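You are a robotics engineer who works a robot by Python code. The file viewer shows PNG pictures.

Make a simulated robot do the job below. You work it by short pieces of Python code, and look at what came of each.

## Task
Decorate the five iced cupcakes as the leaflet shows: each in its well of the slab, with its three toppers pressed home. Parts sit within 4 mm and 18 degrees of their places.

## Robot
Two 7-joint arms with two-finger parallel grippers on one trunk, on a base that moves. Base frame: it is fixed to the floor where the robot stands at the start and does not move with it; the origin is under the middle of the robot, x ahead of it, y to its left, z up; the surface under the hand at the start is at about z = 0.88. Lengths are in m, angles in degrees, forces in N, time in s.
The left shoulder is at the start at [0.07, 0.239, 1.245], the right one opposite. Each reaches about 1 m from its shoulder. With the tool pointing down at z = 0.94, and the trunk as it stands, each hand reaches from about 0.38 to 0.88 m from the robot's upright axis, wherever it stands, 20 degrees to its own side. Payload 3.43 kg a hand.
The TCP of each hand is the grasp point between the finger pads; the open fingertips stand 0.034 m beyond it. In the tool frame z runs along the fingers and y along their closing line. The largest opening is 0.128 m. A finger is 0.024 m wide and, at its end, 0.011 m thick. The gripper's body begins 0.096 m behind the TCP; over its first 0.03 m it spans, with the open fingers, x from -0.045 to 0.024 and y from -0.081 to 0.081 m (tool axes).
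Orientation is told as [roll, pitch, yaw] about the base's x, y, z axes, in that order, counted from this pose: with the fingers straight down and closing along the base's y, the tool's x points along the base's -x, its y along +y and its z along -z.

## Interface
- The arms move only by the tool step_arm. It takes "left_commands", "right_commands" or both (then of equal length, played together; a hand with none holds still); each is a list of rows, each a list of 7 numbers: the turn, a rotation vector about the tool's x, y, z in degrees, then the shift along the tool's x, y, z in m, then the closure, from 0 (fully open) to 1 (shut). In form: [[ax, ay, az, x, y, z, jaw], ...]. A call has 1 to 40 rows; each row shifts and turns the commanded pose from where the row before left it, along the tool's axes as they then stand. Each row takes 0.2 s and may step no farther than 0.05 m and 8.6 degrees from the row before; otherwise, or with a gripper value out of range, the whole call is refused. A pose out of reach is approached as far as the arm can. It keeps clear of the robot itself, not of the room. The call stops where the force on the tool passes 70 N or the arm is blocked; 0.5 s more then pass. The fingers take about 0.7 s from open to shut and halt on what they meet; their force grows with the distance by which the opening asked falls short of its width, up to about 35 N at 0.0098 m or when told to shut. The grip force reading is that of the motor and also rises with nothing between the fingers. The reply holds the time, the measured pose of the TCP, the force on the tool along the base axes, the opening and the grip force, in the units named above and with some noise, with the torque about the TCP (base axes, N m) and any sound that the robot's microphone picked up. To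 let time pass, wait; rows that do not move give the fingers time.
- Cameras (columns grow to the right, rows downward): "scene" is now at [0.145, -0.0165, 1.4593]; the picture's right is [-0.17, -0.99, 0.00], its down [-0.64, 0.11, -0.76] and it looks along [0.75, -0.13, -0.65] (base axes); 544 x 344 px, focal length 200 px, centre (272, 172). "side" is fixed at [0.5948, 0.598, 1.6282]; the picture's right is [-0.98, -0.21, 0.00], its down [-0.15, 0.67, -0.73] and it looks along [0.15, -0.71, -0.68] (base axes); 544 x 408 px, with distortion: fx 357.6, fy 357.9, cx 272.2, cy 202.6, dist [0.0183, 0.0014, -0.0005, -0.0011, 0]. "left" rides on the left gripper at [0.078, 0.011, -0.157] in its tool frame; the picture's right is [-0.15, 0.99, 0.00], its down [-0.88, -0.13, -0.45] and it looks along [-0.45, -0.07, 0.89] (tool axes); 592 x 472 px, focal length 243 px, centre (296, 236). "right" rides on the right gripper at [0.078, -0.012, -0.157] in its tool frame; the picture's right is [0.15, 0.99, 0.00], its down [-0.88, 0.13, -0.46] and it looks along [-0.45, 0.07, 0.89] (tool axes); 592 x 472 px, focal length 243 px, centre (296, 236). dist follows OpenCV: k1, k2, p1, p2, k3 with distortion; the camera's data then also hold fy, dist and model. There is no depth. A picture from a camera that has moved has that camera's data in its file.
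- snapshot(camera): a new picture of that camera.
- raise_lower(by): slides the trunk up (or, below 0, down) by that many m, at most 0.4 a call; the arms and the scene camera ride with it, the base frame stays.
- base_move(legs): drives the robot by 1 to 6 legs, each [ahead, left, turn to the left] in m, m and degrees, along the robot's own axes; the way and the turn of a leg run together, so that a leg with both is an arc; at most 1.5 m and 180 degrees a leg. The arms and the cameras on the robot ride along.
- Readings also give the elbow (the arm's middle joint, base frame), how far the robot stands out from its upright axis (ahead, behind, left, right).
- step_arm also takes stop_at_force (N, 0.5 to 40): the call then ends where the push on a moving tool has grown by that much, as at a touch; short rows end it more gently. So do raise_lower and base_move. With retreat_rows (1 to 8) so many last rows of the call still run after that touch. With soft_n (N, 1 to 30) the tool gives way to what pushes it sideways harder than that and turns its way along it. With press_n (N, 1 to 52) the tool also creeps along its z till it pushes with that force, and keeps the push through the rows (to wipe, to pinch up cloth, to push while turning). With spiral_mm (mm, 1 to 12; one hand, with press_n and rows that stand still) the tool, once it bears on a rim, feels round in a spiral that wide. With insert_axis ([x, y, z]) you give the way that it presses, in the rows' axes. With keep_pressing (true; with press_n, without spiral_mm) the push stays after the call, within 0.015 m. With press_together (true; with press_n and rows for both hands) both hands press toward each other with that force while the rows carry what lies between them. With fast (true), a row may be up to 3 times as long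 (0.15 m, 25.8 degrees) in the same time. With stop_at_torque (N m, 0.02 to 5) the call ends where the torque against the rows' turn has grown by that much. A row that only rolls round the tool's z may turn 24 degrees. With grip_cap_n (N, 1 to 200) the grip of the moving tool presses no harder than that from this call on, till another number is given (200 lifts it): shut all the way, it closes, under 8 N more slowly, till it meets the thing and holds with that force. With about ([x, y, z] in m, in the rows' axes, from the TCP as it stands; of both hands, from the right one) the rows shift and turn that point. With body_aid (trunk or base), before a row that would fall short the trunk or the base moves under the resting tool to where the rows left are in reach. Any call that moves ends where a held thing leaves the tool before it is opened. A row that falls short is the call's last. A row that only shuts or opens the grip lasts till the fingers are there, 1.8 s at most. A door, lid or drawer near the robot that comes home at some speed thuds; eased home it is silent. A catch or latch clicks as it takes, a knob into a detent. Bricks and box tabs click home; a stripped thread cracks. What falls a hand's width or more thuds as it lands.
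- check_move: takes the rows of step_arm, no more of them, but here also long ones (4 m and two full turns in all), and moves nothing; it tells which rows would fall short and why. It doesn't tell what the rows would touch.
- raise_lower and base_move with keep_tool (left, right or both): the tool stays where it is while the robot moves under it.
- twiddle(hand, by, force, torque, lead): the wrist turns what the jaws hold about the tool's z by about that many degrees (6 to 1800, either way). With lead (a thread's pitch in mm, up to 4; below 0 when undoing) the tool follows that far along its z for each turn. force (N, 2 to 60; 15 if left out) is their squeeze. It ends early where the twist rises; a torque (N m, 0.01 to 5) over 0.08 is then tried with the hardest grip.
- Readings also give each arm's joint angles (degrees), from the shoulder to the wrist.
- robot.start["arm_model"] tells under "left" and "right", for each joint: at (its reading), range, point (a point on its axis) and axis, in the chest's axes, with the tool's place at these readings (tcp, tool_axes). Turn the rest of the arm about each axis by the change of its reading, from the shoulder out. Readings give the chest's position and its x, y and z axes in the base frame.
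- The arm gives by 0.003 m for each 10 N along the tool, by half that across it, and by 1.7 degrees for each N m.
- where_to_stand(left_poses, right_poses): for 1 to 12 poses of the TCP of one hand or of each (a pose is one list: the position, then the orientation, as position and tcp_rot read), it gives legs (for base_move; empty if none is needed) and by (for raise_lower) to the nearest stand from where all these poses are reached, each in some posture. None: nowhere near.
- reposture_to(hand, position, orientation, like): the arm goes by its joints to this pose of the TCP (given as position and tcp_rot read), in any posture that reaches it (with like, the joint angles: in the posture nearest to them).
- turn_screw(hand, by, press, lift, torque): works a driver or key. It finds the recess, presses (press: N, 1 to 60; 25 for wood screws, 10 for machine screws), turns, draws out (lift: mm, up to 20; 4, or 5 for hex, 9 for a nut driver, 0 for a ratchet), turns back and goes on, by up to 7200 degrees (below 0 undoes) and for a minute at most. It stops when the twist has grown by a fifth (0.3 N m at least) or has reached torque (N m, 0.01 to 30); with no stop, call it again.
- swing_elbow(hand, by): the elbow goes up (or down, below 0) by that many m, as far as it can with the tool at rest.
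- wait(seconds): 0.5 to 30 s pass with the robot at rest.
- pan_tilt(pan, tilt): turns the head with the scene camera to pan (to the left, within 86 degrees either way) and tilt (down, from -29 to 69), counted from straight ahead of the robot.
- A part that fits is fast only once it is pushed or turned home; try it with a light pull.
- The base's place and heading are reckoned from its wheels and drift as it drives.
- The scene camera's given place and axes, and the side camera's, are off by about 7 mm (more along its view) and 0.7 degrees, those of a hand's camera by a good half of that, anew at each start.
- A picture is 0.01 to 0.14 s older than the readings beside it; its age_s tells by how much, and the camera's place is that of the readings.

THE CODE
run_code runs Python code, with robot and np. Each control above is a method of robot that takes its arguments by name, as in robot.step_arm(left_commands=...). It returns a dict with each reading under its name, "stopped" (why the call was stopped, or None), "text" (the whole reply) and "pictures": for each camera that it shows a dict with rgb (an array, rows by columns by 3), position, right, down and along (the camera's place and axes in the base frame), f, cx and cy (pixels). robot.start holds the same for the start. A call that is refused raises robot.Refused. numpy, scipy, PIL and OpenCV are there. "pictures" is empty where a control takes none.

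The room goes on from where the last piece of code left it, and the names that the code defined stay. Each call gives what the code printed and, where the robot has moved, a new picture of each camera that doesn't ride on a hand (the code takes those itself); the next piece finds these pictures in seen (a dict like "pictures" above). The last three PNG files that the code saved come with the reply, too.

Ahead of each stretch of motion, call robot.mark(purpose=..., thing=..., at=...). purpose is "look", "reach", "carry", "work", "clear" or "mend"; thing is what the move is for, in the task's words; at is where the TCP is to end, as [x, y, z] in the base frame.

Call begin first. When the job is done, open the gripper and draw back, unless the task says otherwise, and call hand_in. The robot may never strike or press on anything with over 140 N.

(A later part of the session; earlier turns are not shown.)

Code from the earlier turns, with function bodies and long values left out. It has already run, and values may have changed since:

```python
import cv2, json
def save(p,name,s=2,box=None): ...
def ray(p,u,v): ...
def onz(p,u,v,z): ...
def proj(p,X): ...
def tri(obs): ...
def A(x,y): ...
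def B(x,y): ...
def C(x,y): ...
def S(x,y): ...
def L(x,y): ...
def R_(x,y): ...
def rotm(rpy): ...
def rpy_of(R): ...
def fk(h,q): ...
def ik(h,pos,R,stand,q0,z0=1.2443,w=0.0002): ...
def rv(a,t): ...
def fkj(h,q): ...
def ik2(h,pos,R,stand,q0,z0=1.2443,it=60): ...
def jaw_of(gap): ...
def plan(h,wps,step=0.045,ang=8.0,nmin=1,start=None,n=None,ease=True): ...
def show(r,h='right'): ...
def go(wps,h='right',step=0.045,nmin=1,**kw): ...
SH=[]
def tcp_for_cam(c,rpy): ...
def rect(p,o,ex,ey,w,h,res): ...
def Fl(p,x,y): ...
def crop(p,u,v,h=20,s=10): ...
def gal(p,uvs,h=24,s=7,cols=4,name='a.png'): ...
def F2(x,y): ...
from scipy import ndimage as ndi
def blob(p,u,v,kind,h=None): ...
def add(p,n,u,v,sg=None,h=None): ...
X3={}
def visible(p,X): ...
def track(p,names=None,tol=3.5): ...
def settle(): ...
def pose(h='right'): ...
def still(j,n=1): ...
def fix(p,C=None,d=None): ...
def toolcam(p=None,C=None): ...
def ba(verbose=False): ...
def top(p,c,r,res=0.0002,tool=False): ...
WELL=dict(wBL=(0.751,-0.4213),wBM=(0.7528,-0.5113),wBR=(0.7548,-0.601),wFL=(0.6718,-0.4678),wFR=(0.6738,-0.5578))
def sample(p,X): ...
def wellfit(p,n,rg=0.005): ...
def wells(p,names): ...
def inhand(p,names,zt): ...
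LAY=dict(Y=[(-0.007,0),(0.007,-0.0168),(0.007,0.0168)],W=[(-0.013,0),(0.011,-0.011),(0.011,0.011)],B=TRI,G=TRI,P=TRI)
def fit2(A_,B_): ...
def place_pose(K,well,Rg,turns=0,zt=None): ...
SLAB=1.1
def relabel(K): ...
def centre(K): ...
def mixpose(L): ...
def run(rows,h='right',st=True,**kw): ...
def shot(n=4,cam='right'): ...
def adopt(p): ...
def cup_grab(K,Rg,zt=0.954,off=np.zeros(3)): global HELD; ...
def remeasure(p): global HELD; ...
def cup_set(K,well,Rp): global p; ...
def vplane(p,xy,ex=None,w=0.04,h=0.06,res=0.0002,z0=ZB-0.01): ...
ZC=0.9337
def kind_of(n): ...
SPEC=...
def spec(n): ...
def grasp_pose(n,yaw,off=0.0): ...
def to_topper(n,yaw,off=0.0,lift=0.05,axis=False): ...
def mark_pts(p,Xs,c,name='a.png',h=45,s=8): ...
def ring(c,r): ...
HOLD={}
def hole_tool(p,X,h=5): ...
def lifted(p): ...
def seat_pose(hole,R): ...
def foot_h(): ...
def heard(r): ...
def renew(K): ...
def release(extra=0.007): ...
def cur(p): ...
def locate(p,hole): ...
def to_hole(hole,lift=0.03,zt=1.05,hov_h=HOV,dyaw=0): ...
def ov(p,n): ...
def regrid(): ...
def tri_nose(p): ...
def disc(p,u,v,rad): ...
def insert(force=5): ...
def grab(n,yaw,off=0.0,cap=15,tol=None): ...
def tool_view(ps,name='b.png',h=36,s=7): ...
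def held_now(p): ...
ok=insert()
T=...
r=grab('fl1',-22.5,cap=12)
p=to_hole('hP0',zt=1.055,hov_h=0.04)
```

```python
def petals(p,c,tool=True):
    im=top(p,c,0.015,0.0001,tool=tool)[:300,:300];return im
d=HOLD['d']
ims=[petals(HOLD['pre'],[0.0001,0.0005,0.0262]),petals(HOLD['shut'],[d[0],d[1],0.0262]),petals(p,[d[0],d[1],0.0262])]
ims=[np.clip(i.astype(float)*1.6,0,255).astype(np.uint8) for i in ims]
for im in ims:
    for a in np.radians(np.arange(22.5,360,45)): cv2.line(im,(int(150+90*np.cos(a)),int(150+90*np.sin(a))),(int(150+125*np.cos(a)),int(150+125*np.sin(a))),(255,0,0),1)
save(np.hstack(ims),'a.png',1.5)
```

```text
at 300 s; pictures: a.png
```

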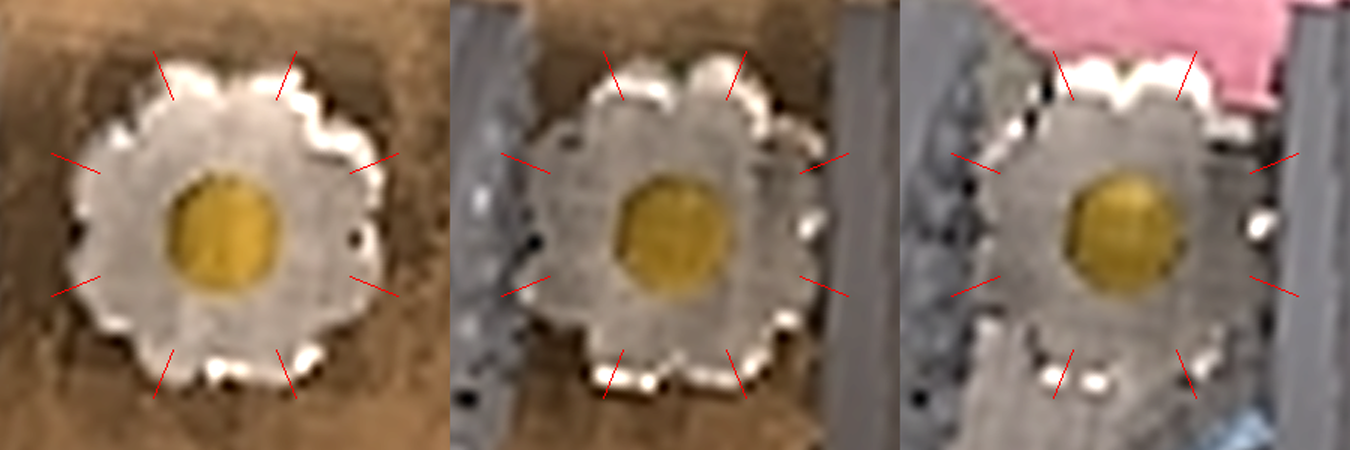

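```python
HOLD['foot'][:2]=[-0.0001,0.0001]
ok=insert();print(ok);assert ok
release()
p=to_topper('fl2',-22.5,off=-0.003,lift=0.055)
r=grab('fl2',-22.5,off=-0.003,cap=12);assert 0.016<r['right_finger_gap']<0.024
p=to_hole('hP1',zt=1.055,hov_h=0.04);held_now(p)
```

```text
t 302.7 stop stopped in row 9 (right hand): the force on the tool changed by as much as was asked; the commanded pose now lies on the row's line, as far along as the tool got p [0.6851, -0.5579, 0.9733] rot [0.2, 0.1, -21.3] F [-0.1, 0.0, 1.4] gap 0.0196 gf 9.8 q [67.9, 83.7, -71.1, 86.9, -92.1, 86.7, -150.4]
   est [ 0.6852 -0.5574  0.9731] [  0.13   0.04 -21.35] planned [ 0.6854 -0.5576  0.9679]
foot height 0.2 ['heard: snap']
True
t 303.3 stop None p [0.6853, -0.558, 0.9731] rot [0.2, 0.2, -21.3] F [0.5, 0.4, -0.6] gap 0.0288 gf 0.0 q [67.9, 83.7, -71.1, 86.9, -92.1, 86.8, -150.4]
[]
t 309.4 stop None p [0.7803, 0.2235, 0.9609] rot [-0.3, -0.2, -21.2] F [-0.3, -0.2, -0.1] gap 0.0348 gf 0.1 q [80.4, 0.4, -81.7, 69.5, -102.2, 94.2, -85.4]
   est [0.7788 0.2239 0.9612] [ -0.16  -0.1  -21.13] planned [0.7776 0.2242 0.9613]
track 105 [('fl2', [-0.4, -0.3]), ('fl3', [-0.9, -0.1]), ('bh_ear1', [-0.3, -0.0]), ('bh_nose', [-0.5, -0.2]), ('bh_car1', [-0.3, 0.1]), ('bh_car2', [-0.3, -0.1]), ('bh_wing1', [-0.4, 0.1]), ('bh_wing2', [-0.7, -0.1]), ('bh_head', [-0.5, -0.1]), ('bh_egg2', [0.3, 0.1]), ('bh_egg3', [-0.4, -0.0]), ('bh_fl1', [0.5, -0.4])]
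right [-2.0792 -0.1322  3.6004 -3.7317  4.3737  1.2832] +- [0.14 0.28 0.42 0.71 0.54 0.52] pre [0.0023 0.0003 0.0002] tip [-0.0004  0.001  -0.0003]
101 right 5 rms 0.09 [-0.4  0.4  0.2  1.1  1.3 -0.7] []
105 right 10 rms 0.09 [ 0.1  0.3  0.2  1.   0.2 -0.2] []
grid [ 0.6363 -0.0058] 1.5 0.0002
t 310.3 stop None p [0.7764, 0.2238, 0.9393] rot [0.2, 0.0, -21.1] F [-0.2, -0.1, -0.7] gap 0.0348 gf 0.0 q [78.7, 0.7, -82.6, 69.9, -103.3, 92.4, -85.2]
   est [0.777  0.2241 0.9387] [  0.07  -0.01 -21.13] planned [0.7776 0.2242 0.9383]
track 106 [('fl3', [0.2, -0.5]), ('bh_ear1', [0.2, -0.0]), ('bh_nose', [0.4, -0.4]), ('bh_car1', [0.1, -0.2]), ('bh_car2', [0.2, -0.1]), ('bh_wing1', [0.2, 0.2]), ('bh_wing2', [-0.0, -0.2]), ('bh_head', [0.3, 0.3]), ('bh_egg2', [0.2, 0.0]), ('bh_egg3', [0.3, -0.0]), ('bh_fl1', [1.1, -0.4])]
right [-2.1035 -0.108   3.5951 -3.6346  4.4479  1.3056] +- [0.14 0.28 0.42 0.7  0.53 0.52] pre [0.0023 0.0003 0.0002] tip [-0.0004  0.001  -0.0003]
105 right 12 rms 0.08 [ 0.1  0.3  0.2  1.   0.  -0.2] []
106 right 11 rms 0.09 [ 0.1 -0.2 -0.1  0.2  0.3 -0.9] []
grid [ 0.6363 -0.0058] 1.5 0.0002
foot in tool [-3.7473  0.6853 39.6419]
direct [-3.7096  0.91   24.7986]
t 312.5 stop None p [0.7777, 0.2243, 0.939] rot [0.3, -0.2, -20.9] F [-1.0, -0.5, 2.2] gap 0.0198 gf 9.3 q [78.7, 0.7, -82.7, 69.9, -103.4, 92.2, -85.4]
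   est [0.7769 0.2241 0.9391] [  0.23  -0.12 -21.11] planned [0.7766 0.2237 0.9389]
direct, shut [-3.3478 -0.3582 24.7986]
t 318.3 stop None p [0.6634, -0.5451, 1.0109] rot [0.0, 0.1, -21.4] F [0.0, 0.3, 0.0] gap 0.0198 gf 9.2 q [75.6, 86.9, -74.7, 92.8, -90.7, 91.0, -147.3]
   est [ 0.6624 -0.545   1.012 ] [ -0.05   0.05 -21.52] planned [ 0.6611 -0.5451  1.0133]
[]
   hP1 score 0.92 shift mm [-1.11  0.77]
   hP2 score 0.26 shift mm [-2.57  1.13]
hole in tool [-1.2944 -0.3051 78.2953] foot [-3.7473 -0.1    39.6419]
in hand now [-3.341  -0.3794 24.7986]
at 318 s; pictures: scene, side, c.png, a.png, b.png
```

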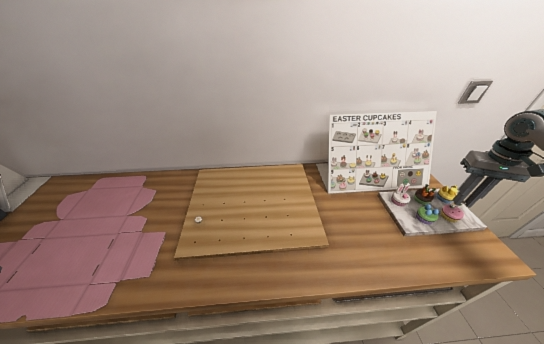

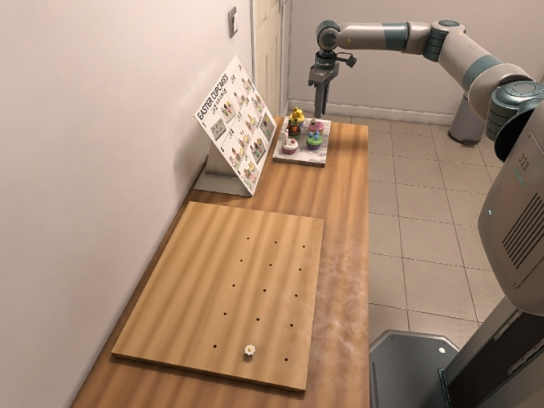

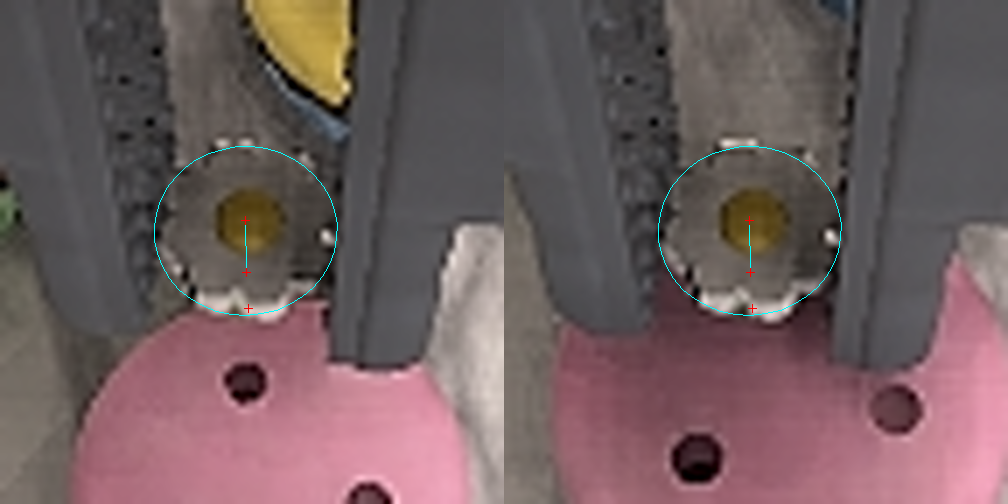

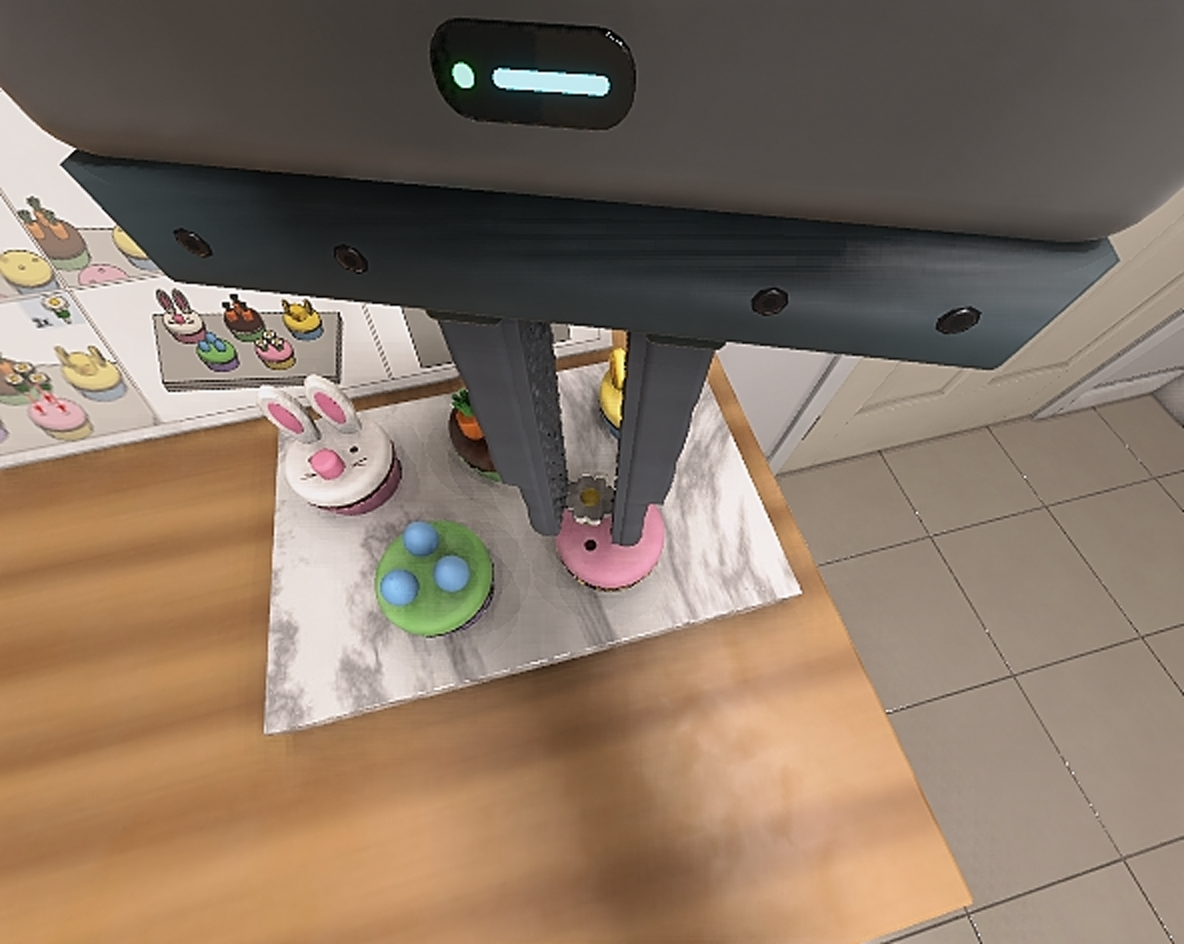

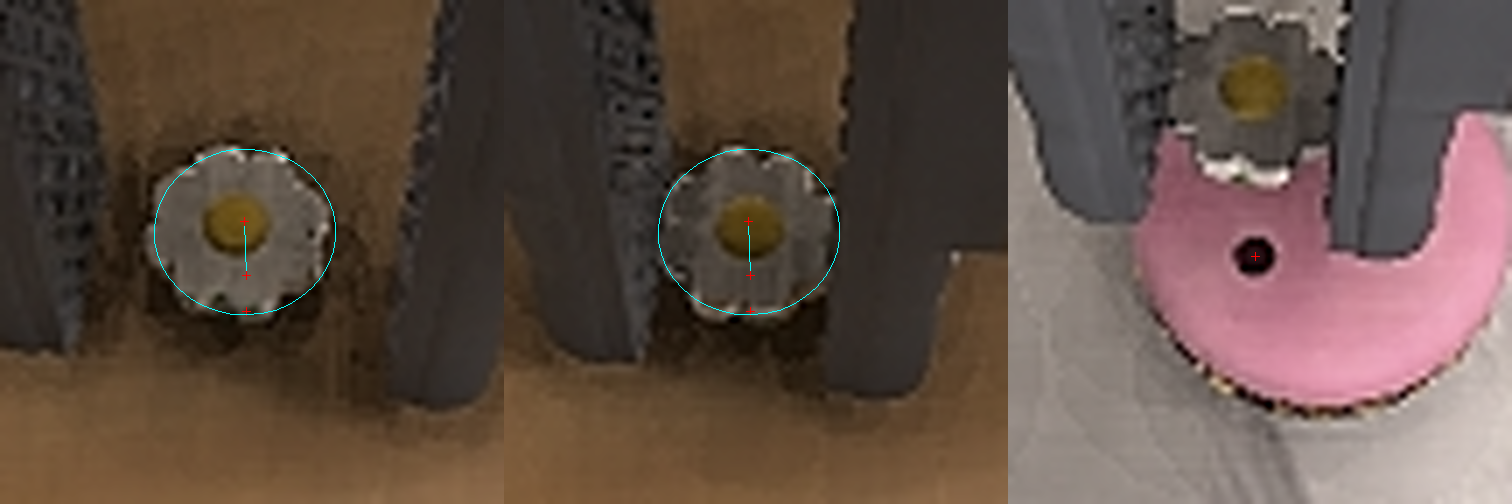

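```python
HOLD['foot'][:2]=[-0.0036,0.0003]
ok=insert();print(ok);assert ok
release()
p=to_topper('fl3',-119,off=0.005,lift=0.055)
r=grab('fl3',-119,off=0.005,cap=12,tol=0.001);assert 0.016<r['right_finger_gap']<0.024
p=to_hole('hP2',zt=1.055,hov_h=0.046);held_now(p)
```

```text
t 320.9 stop stopped in row 8 (right hand): the force on the tool changed by as much as was asked; the commanded pose now lies on the row's line, as far along as the tool got p [0.6612, -0.5451, 0.9745] rot [0.0, -0.2, -21.3] F [-0.5, 0.8, 0.0] gap 0.0198 gf 9.6 q [71.8, 87.2, -76.6, 93.3, -91.2, 85.0, -147.1]
   est [ 0.6612 -0.5453  0.9739] [  0.05  -0.19 -21.35] planned [ 0.6599 -0.5448  0.9683]
foot height 0.6 ['heard: snap']
True
t 321.4 stop None p [0.661, -0.5455, 0.9744] rot [0.0, -0.1, -21.3] F [0.0, -0.2, -0.8] gap 0.0289 gf 0.0 q [71.8, 87.2, -76.6, 93.3, -91.1, 85.0, -147.1]
[]
t 327.9 stop None p [0.7036, 0.2928, 0.9633] rot [-0.1, 0.2, -117.7] F [0.1, 0.5, -0.2] gap 0.0339 gf 0.1 q [81.7, -6.1, -85.3, 74.3, -99.6, 92.8, 22.8]
   est [0.7023 0.292  0.9624] [  -0.04    0.07 -117.62] planned [0.7012 0.2916 0.9613]
track 110 [('fl3', [0.2, -0.1]), ('bh_nose', [0.4, -0.2]), ('bh_car3', [0.1, -0.2]), ('bh_fl2', [-0.0, -0.2])]
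right [-2.1022 -0.1064  3.6014 -3.6347  4.4292  1.3422] +- [0.14 0.28 0.42 0.7  0.53 0.51] pre [0.0023 0.0003 0.0002] tip [-0.0004  0.001  -0.0003]
106 right 11 rms 0.09 [ 0.1 -0.2 -0.1  0.2  0.2 -0.9] []
110 right 3 rms 0.05 [-0.2 -0.1 -0.  -0.1  0.4  0.2] []
grid [ 0.6363 -0.0058] 1.5 0.0002
t 329.0 stop None p [0.7015, 0.2904, 0.9391] rot [0.0, 0.1, -117.7] F [0.1, -1.0, 0.1] gap 0.0339 gf 0.1 q [79.9, -5.8, -86.7, 74.3, -101.0, 91.1, 22.8]
   est [0.7015 0.291  0.9386] [  -0.05    0.06 -117.59] planned [0.7012 0.2916 0.9383]
track 111 [('bh_nose', [-0.1, -0.3]), ('bh_car3', [-0.2, 0.0]), ('bh_fl2', [-0.1, -0.7])]
right [-2.0991 -0.107   3.6034 -3.6301  4.4298  1.3394] +- [0.14 0.28 0.42 0.69 0.53 0.51] pre [0.0023 0.0003 0.0002] tip [-0.0004  0.001  -0.0003]
110 right 4 rms 0.07 [-0.1 -0.1 -0.  -0.1  0.4  0.6] []
111 right 3 rms 0.06 [ 0.  -0.1 -0.  -0.2 -0.2 -0.7] []
grid [ 0.6363 -0.0058] 1.5 0.0002
foot in tool [ 5.7158 -1.2275 39.6717]
direct [ 5.9565 -1.3172 24.7317]
t 330.3 stop None p [0.7016, 0.2916, 0.939] rot [-0.2, -0.2, -117.6] F [0.0, 0.8, -0.6] gap 0.0201 gf 9.9 q [79.9, -6.1, -86.7, 73.9, -100.8, 91.3, 22.6]
   est [0.7018 0.2909 0.9389] [  -0.13   -0.07 -117.66] planned [0.7018 0.2904 0.939 ]
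direct, shut [ 5.6751 -0.1364 24.7317]
t 336.6 stop None p [0.6626, -0.5743, 1.0191] rot [-0.1, 0.0, -118.1] F [0.2, 0.6, -0.6] gap 0.0201 gf 9.7 q [74.1, 87.2, -72.5, 88.2, -90.6, 91.5, -55.5]
   est [ 0.6627 -0.5749  1.0187] [  -0.08    0.02 -118.08] planned [ 0.6624 -0.5753  1.0194]
[]
   hP2 score 0.85 shift mm [-0.51  0.07]
hole in tool [ 5.0332 -0.5122 85.0464] foot [ 5.7158 -0.1    39.6717]
in hand now [ 5.8484 -0.1792 24.7317]
at 337 s; pictures: scene, side, c.png, a.png, b.png
```

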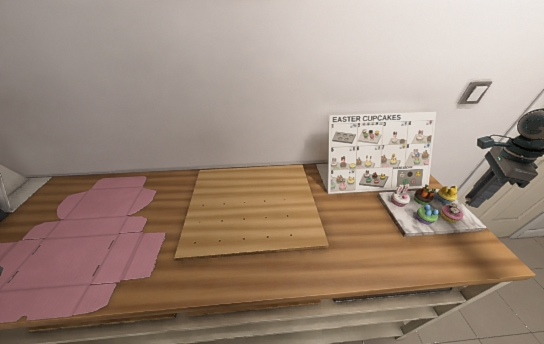

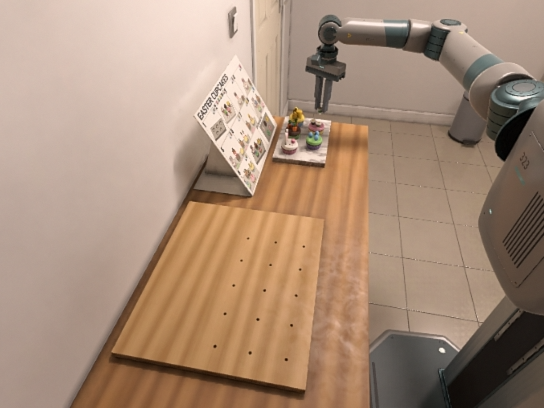

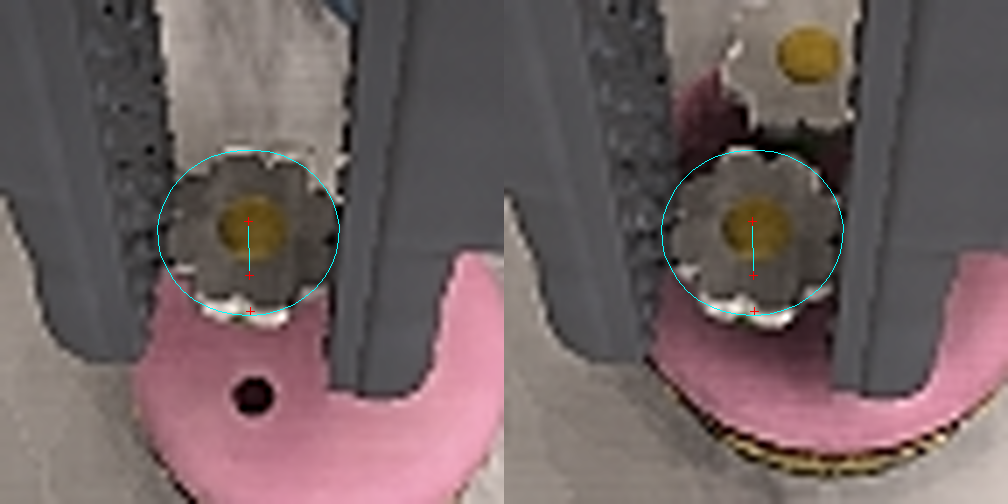

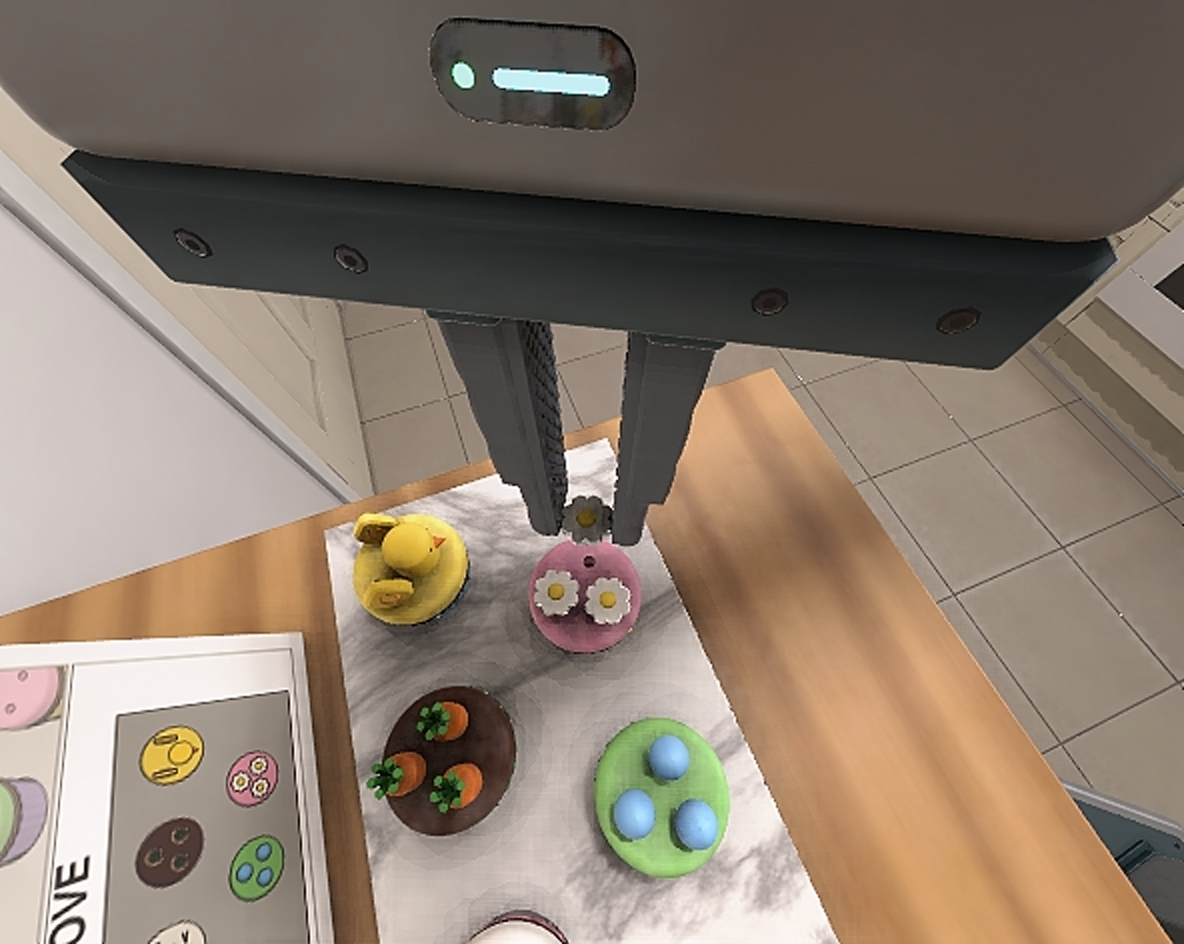

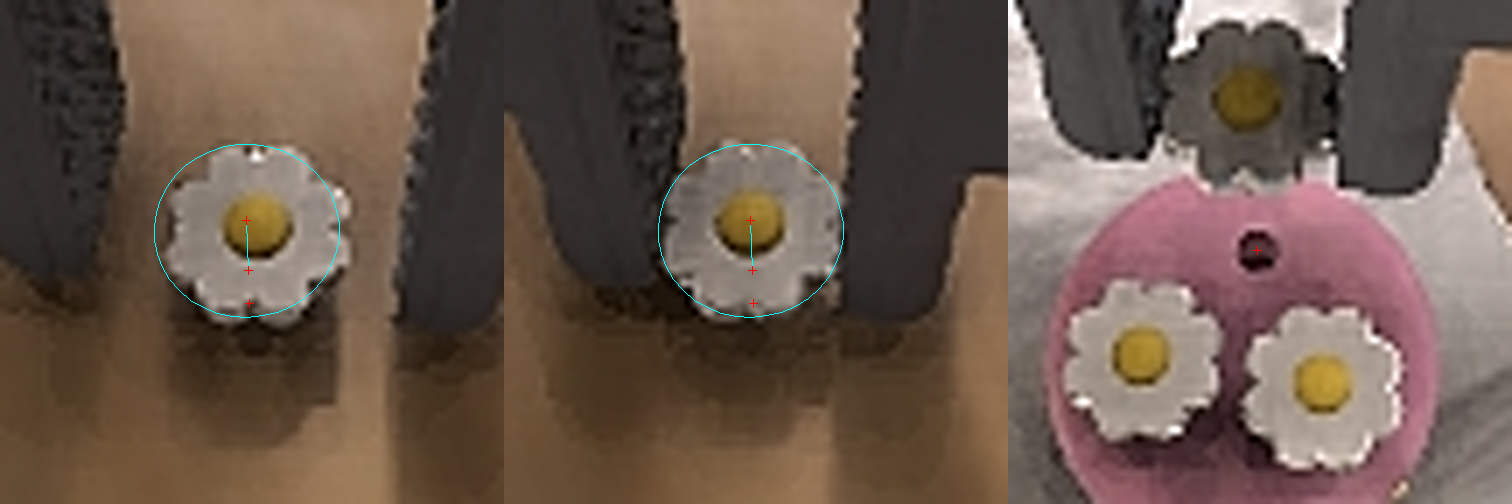

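```python
HOLD['foot'][:2]=[0.0058,-0.0005]
ok=insert();print(ok)
best=[]
for x in (0.56,0.60,0.64):
  for y in (-0.52,-0.55,-0.58,-0.61):
    for z in (1.13,1.18):
      for yaw in (-120,-100,-80,-60):
        q=dict(cam='right',id='t',R=rotm([0,0,yaw]),tcp=np.array([x,y,z]),f=243.2,cx=296.,cy=236.,gap=0.128)
        n=sum(visible(q,np.r_[X3[w][:2],0.945]+0.03*np.array(d)) for w in WELL for d in [(1,0,0),(-1,0,0),(0,1,0),(0,-1,0)])
        best.append((n,x,y,z,yaw))
print(sorted(best,key=lambda b:(-b[0],b[3],b[4]))[:10])
```

```text
t 339.6 stop stopped in row 9 (right hand): the force on the tool changed by as much as was asked; the commanded pose now lies on the row's line, as far along as the tool got p [0.6638, -0.5751, 0.973] rot [-0.1, 0.0, -118.1] F [1.4, 0.2, 0.7] gap 0.0201 gf 9.7 q [69.7, 87.0, -74.8, 87.9, -90.7, 84.8, -55.7]
   est [ 0.6633 -0.5755  0.9731] [  -0.11    0.1  -118.08] planned [ 0.6622 -0.5755  0.9684]
foot height -0.3 ['heard: snap']
True
[(20, 0.6, -0.52, 1.13, -120), (20, 0.56, -0.55, 1.13, -100), (20, 0.64, -0.52, 1.13, -80), (20, 0.64, -0.61, 1.13, -80), (20, 0.64, -0.58, 1.13, -60), (20, 0.6, -0.52, 1.18, -120), (20, 0.64, -0.52, 1.18, -120), (20, 0.64, -0.55, 1.18, -120), (20, 0.56, -0.55, 1.18, -100), (20, 0.64, -0.55, 1.18, -100)]
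at 340 s; pictures: scene, side, c.png
```

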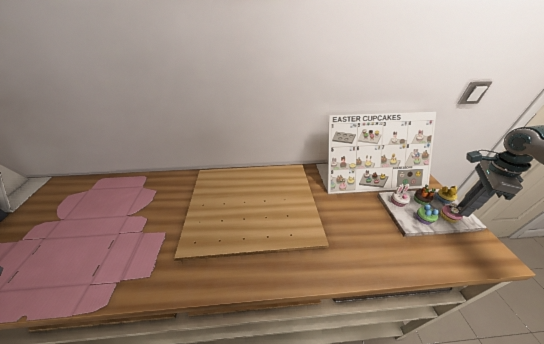

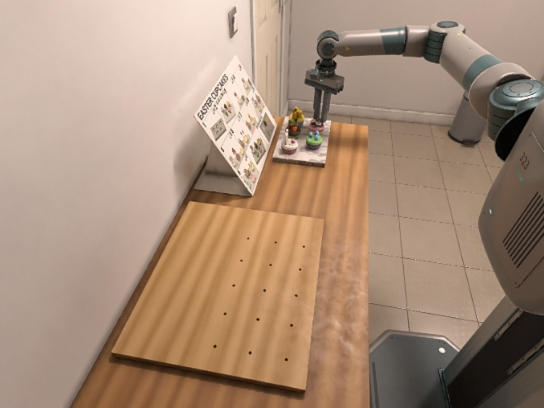

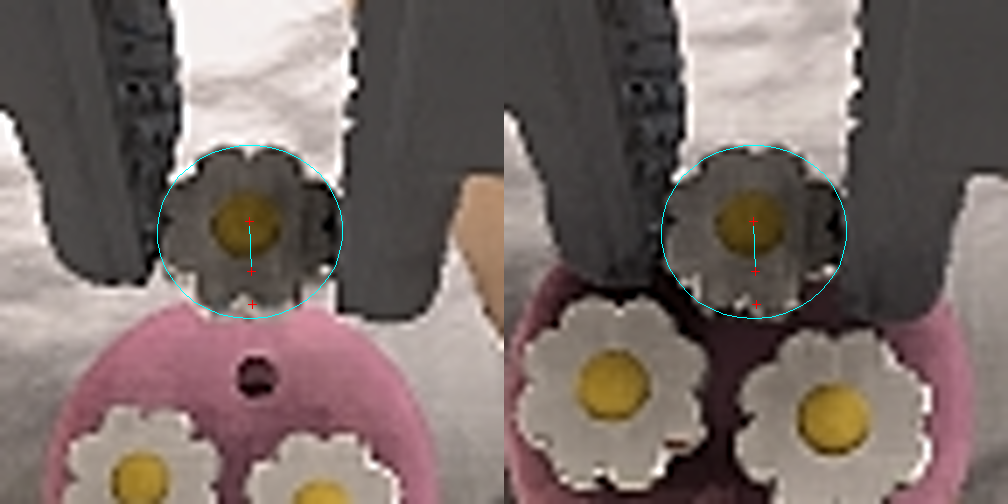

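```python
assert ok
release();p0=pose()[0];end=[0.60,-0.52,1.13]
robot.mark(purpose='clear',thing='flower topper',at=end)
r=go([(p0+[0,0,0.045],None,None),(p0+[-0.012,0.01,0.09],None,0.4),(end,[0,0,-120],0.0)]);print(heard(r))
p=shot(10);save(p['rgb'][::-1,::-1],'a.png',2)
q=fix(p)
def plan_view(z):
    im=rect(q,[0.81,-0.36,z],[0,-1,0],[-1,0,0],0.30,0.20,0.0002).copy();return im
im=plan_view(ZC+0.011)
WK=dict(W='wBL',B='wBM',Y='wBR',G='wFL',P='wFR');Rs=rv([0,0,1],np.radians(SLAB))[:2,:2]
WC=dict(W=X3['wBL'][:2],B=X3['wBM'][:2],Y=X3['wBM'][:2]+[0.0017,-0.09],G=X3['wFL'][:2],P=X3['wFR'][:2])
for K in WK:
    for l in LAY[K]:
        c=WC[K]+Rs@l;cv2.circle(im,(int((-0.36-c[1])/0.0002),int((0.81-c[0])/0.0002)),20,(255,0,0),1)
save(im,'b.png',1)
```

```text
t 339.9 stop None p [0.6628, -0.5761, 0.9716] rot [-0.1, 0.0, -118.1] F [-0.8, 0.4, -0.5] gap 0.0278 gf 0.1 q [69.6, 87.0, -74.8, 87.9, -90.7, 84.7, -55.7]
[]
t 341.5 stop None p [0.5994, -0.5208, 1.1314] rot [0.3, 0.0, -120.0] F [0.4, 0.1, 0.0] gap 0.1281 gf 0.0 q [79.5, 92.5, -60.3, 104.2, -85.0, 108.2, -42.2]
   est [ 0.5997 -0.5205  1.1304] [   0.13   -0.02 -119.97] planned [ 0.6  -0.52  1.13]
[]
at 341 s; pictures: scene, side, a.png, b.png
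```

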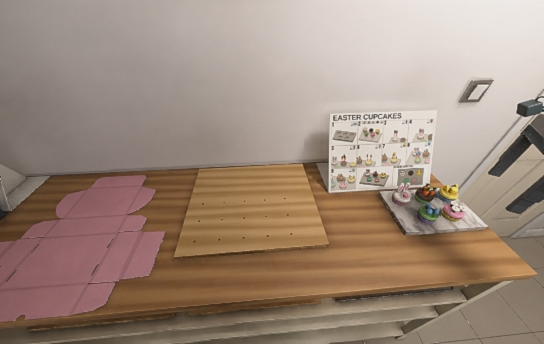

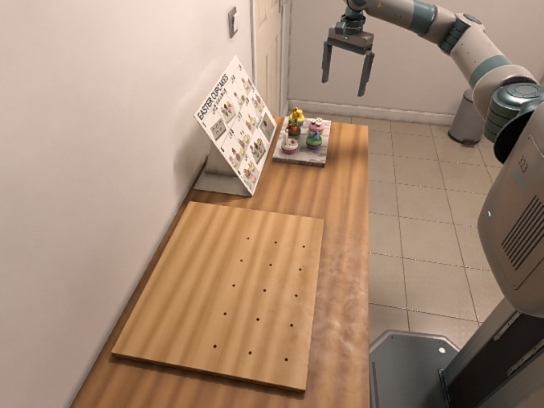

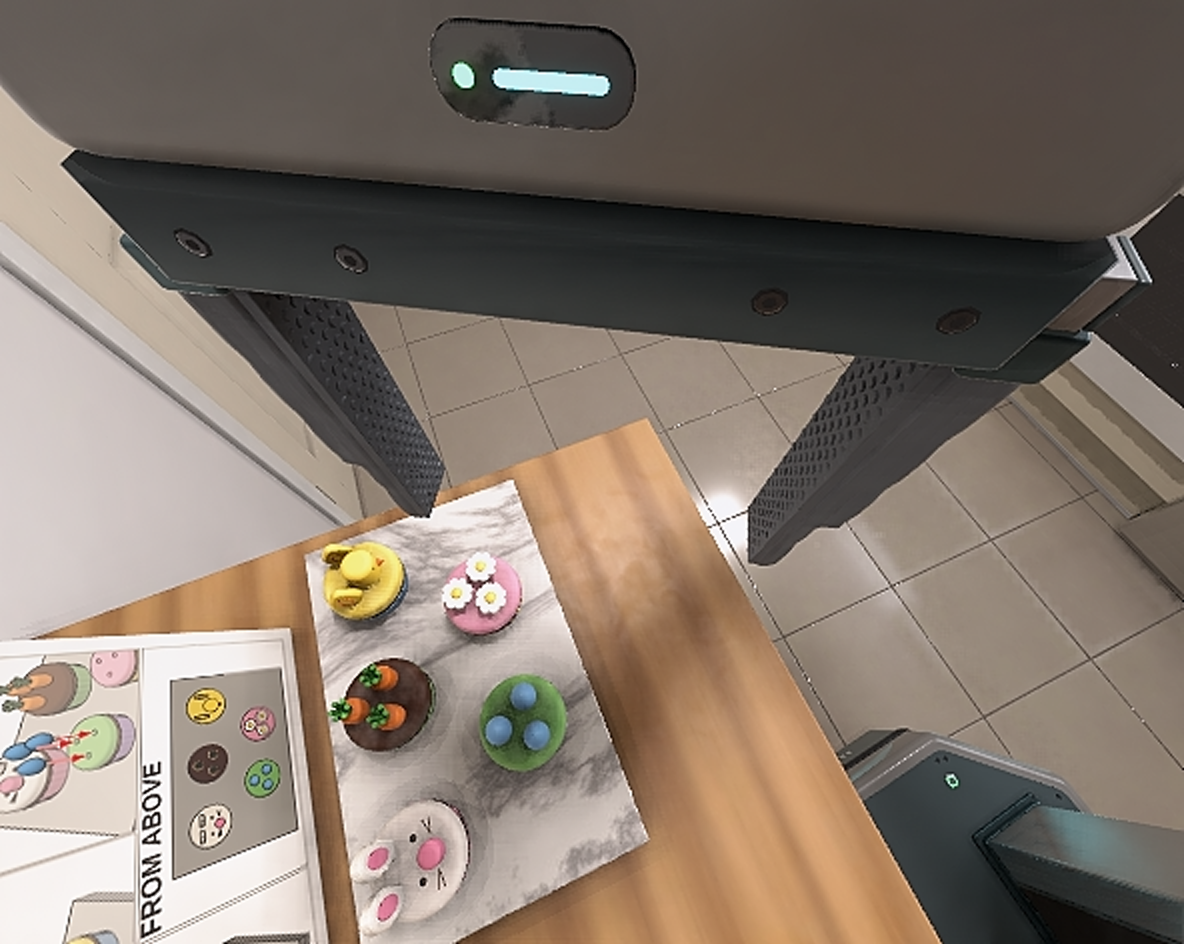

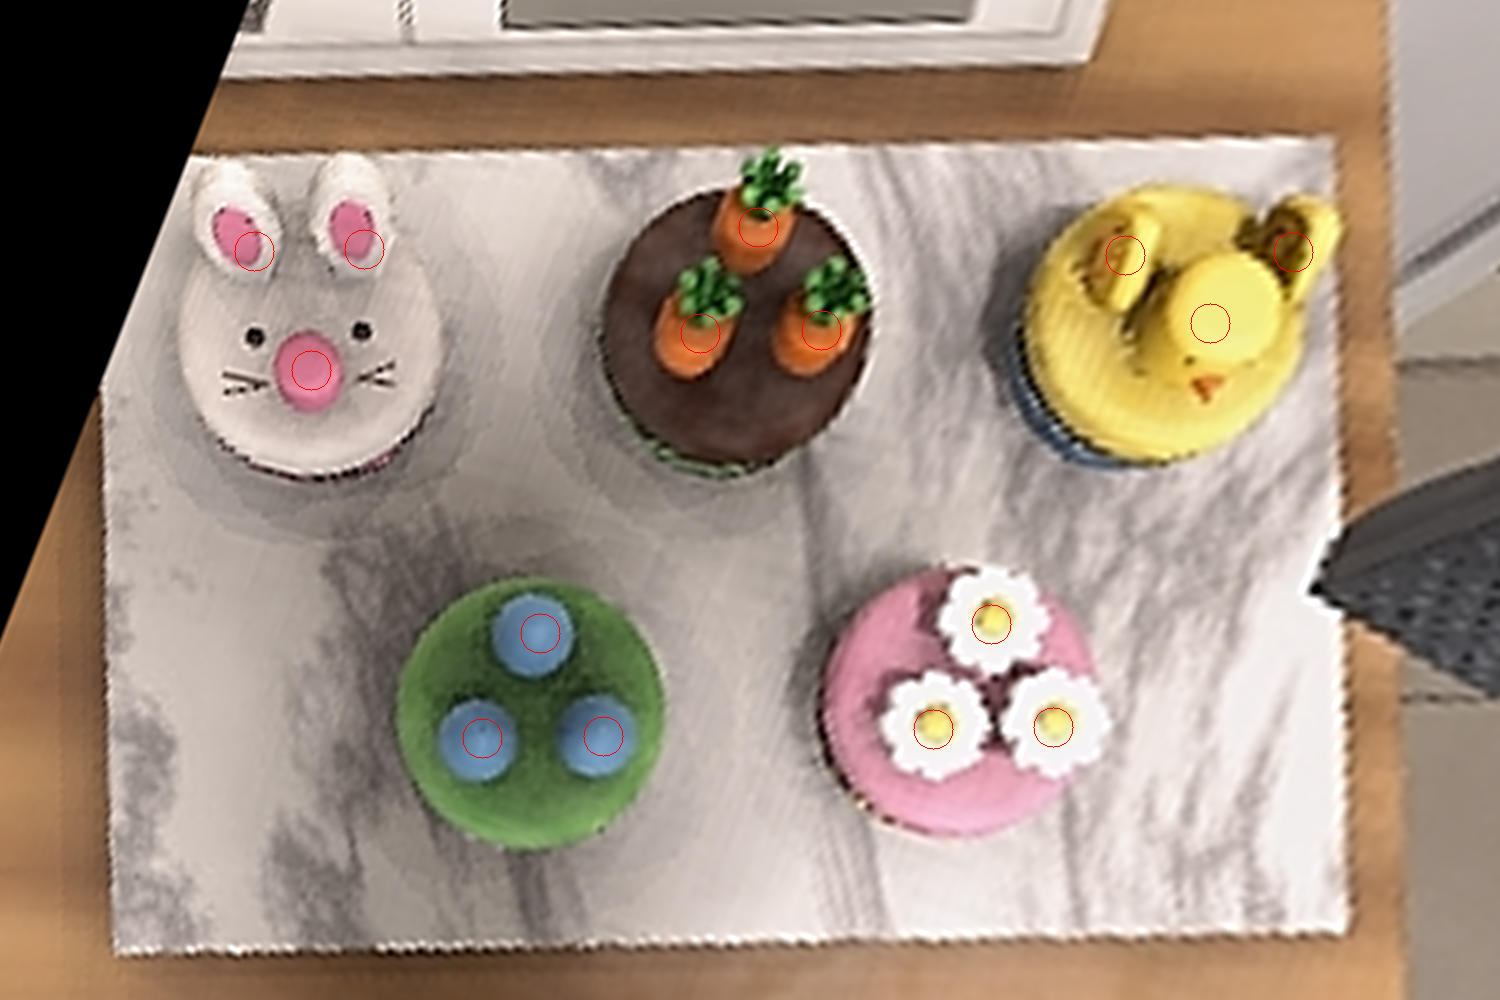

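```python
views=[s for s in SH if s['cam']=='right' and s['id']>=99 and s['tcp'][1]<-0.4 and s['tcp'][2]>1.0]
print([s['id'] for s in views])
for K,i,k,dz in [('G',0,'egg',.0094),('G',1,'egg',.0094),('G',2,'egg',.0094),('W',0,'nose',.0071),('P',0,'fl',.0145),('P',1,'fl',.0145)]:
    X=np.r_[WC[K]+Rs@LAY[K][i],ZC+dz];ob=[]
    for s in views:
        if K=='P' and s['id']<113: continue
        if not visible(s,X): continue
        f=fix(s);uv=proj(f,X)[0];b=blob(s,*uv,k,{'egg':12,'nose':10,'fl':5}[k])
        if b and np.hypot(*(uv-b[:2]))<4: ob.append((f,b[0],b[1]))
    if len(ob)>1: Y_,e=tri(ob);print(K,i,len(ob),'off mm',((Y_-X)*1e3).round(1))
for n,xy in dict(slabFL=(648,838),slabFR=(514,479),slabBR=(305,556),lfBR=(290,629)).items(): print(n,((onz(q,*F2(*xy),X3[n][2])-X3[n])*1e3).round(1))
a=shot(8,'side');b=shot(8,'scene')
save(np.hstack([crop(a,302,138,36,9)[0],crop(b,432,205,54,6)[0]]),'a.png',1)
```

```text
[103, 108, 113, 115]
G 0 4 off mm [-0.5  1.8  0.7]
G 1 4 off mm [-0.5  1.3 -0. ]
G 2 4 off mm [ 0.1  1.6 -0.3]
W 0 3 off mm [-0.  -0.1  0.2]
P 0 2 off mm [0.1 2.6 5.1]
P 1 2 off mm [0.5 2.1 4.9]
slabFL [ 0.3 -0.5  0. ]
slabFR [-0.5 -0.   0. ]
slabBR [1.5 1.9 0. ]
lfBR [0.2 0.8 0. ]
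at 341 s; pictures: a.png
```

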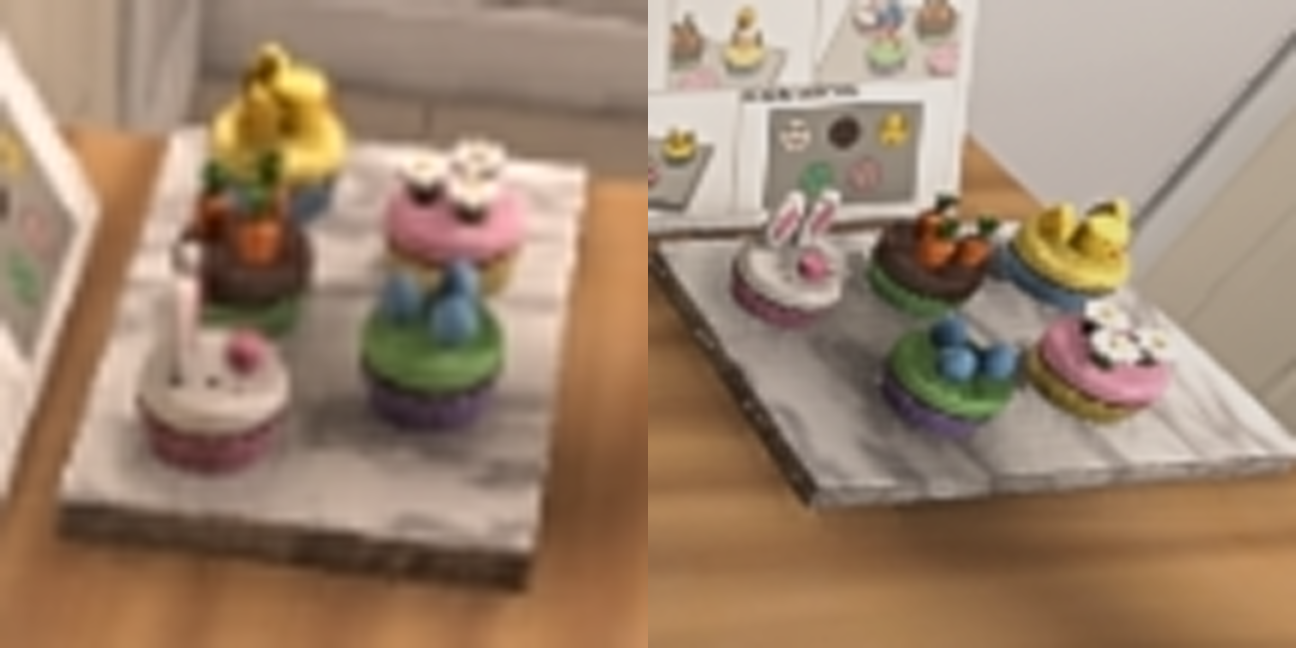

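```python
fs=fix(a);ff=fix(p);pin=SH[114];fin=fix(pin)
print('ray angle 113/115',[round(float(np.degrees(np.arccos(ray(fix(SH[113]),*proj(fix(SH[113]),X)[0])[1]@ray(ff,*proj(ff,X)[0])[1]))),1) for X in [np.r_[WC['P'],0.948]]])
def white_c(q,uv,h):
    u0,v0=int(round(uv[0]))-h,int(round(uv[1]))-h;g=q['rgb'][v0:v0+2*h,u0:u0+2*h].astype(float)
    w=np.clip((g[...,1]-g[...,2])-np.median(g[...,1]-g[...,2]),0,None)**2*(g[...,1]>150);cy,cx=ndi.center_of_mass(w);return cx+.5+u0,cy+.5+v0
im,u0,v0=crop(a,315,123,12,30);im=im.copy()
for i in range(3):
    X=np.r_[WC['P']+Rs@LAY['P'][i],ZC+0.0145];b1=blob(p,*proj(ff,X)[0],'fl',5);b2=white_c(a,proj(fs,X)[0],2);b3=blob(pin,*proj(fin,X)[0],'fl',7)
    print(i,'hand+side',((tri([(ff,b1[0],b1[1]),(fs,*b2)])[0]-X)*1e3).round(1),'at seated height',((onz(ff,b1[0],b1[1],X[2])-X)*1e3).round(1),'pressing picture',((onz(fin,b3[0],b3[1],X[2])-X)*1e3).round(1))
    for dz,col in((0,(255,0,0)),(0.005,(0,0,255))):
        Y_=onz(ff,b1[0],b1[1],X[2]+dz);cv2.drawMarker(im,tuple(((proj(fs,Y_)[0]-[u0,v0])*30).astype(int)),col,cv2.MARKER_CROSS,14,2)
save(im,'a.png',1)
```

```text
ray angle 113/115 [12.0]
0 hand+side [0.6 1.2 0.7] at seated height [1. 1. 0.] pressing picture [0.9 0.6 0. ]
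1 hand+side [0.2 1.1 1.2] at seated height [1.1 0.7 0. ] pressing picture [0.9 0.4 0. ]
2 hand+side [0.7 1.5 1.2] at seated height [1.4 1.  0. ] pressing picture [1.3 0.5 0. ]
at 341 s; pictures: a.png
```

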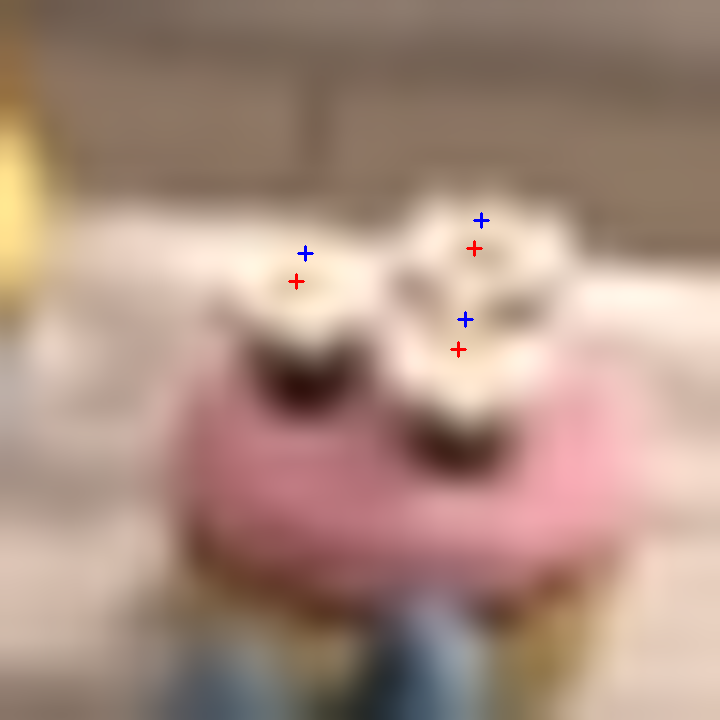

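Request:
hand_in()

```text
Handed in.
```

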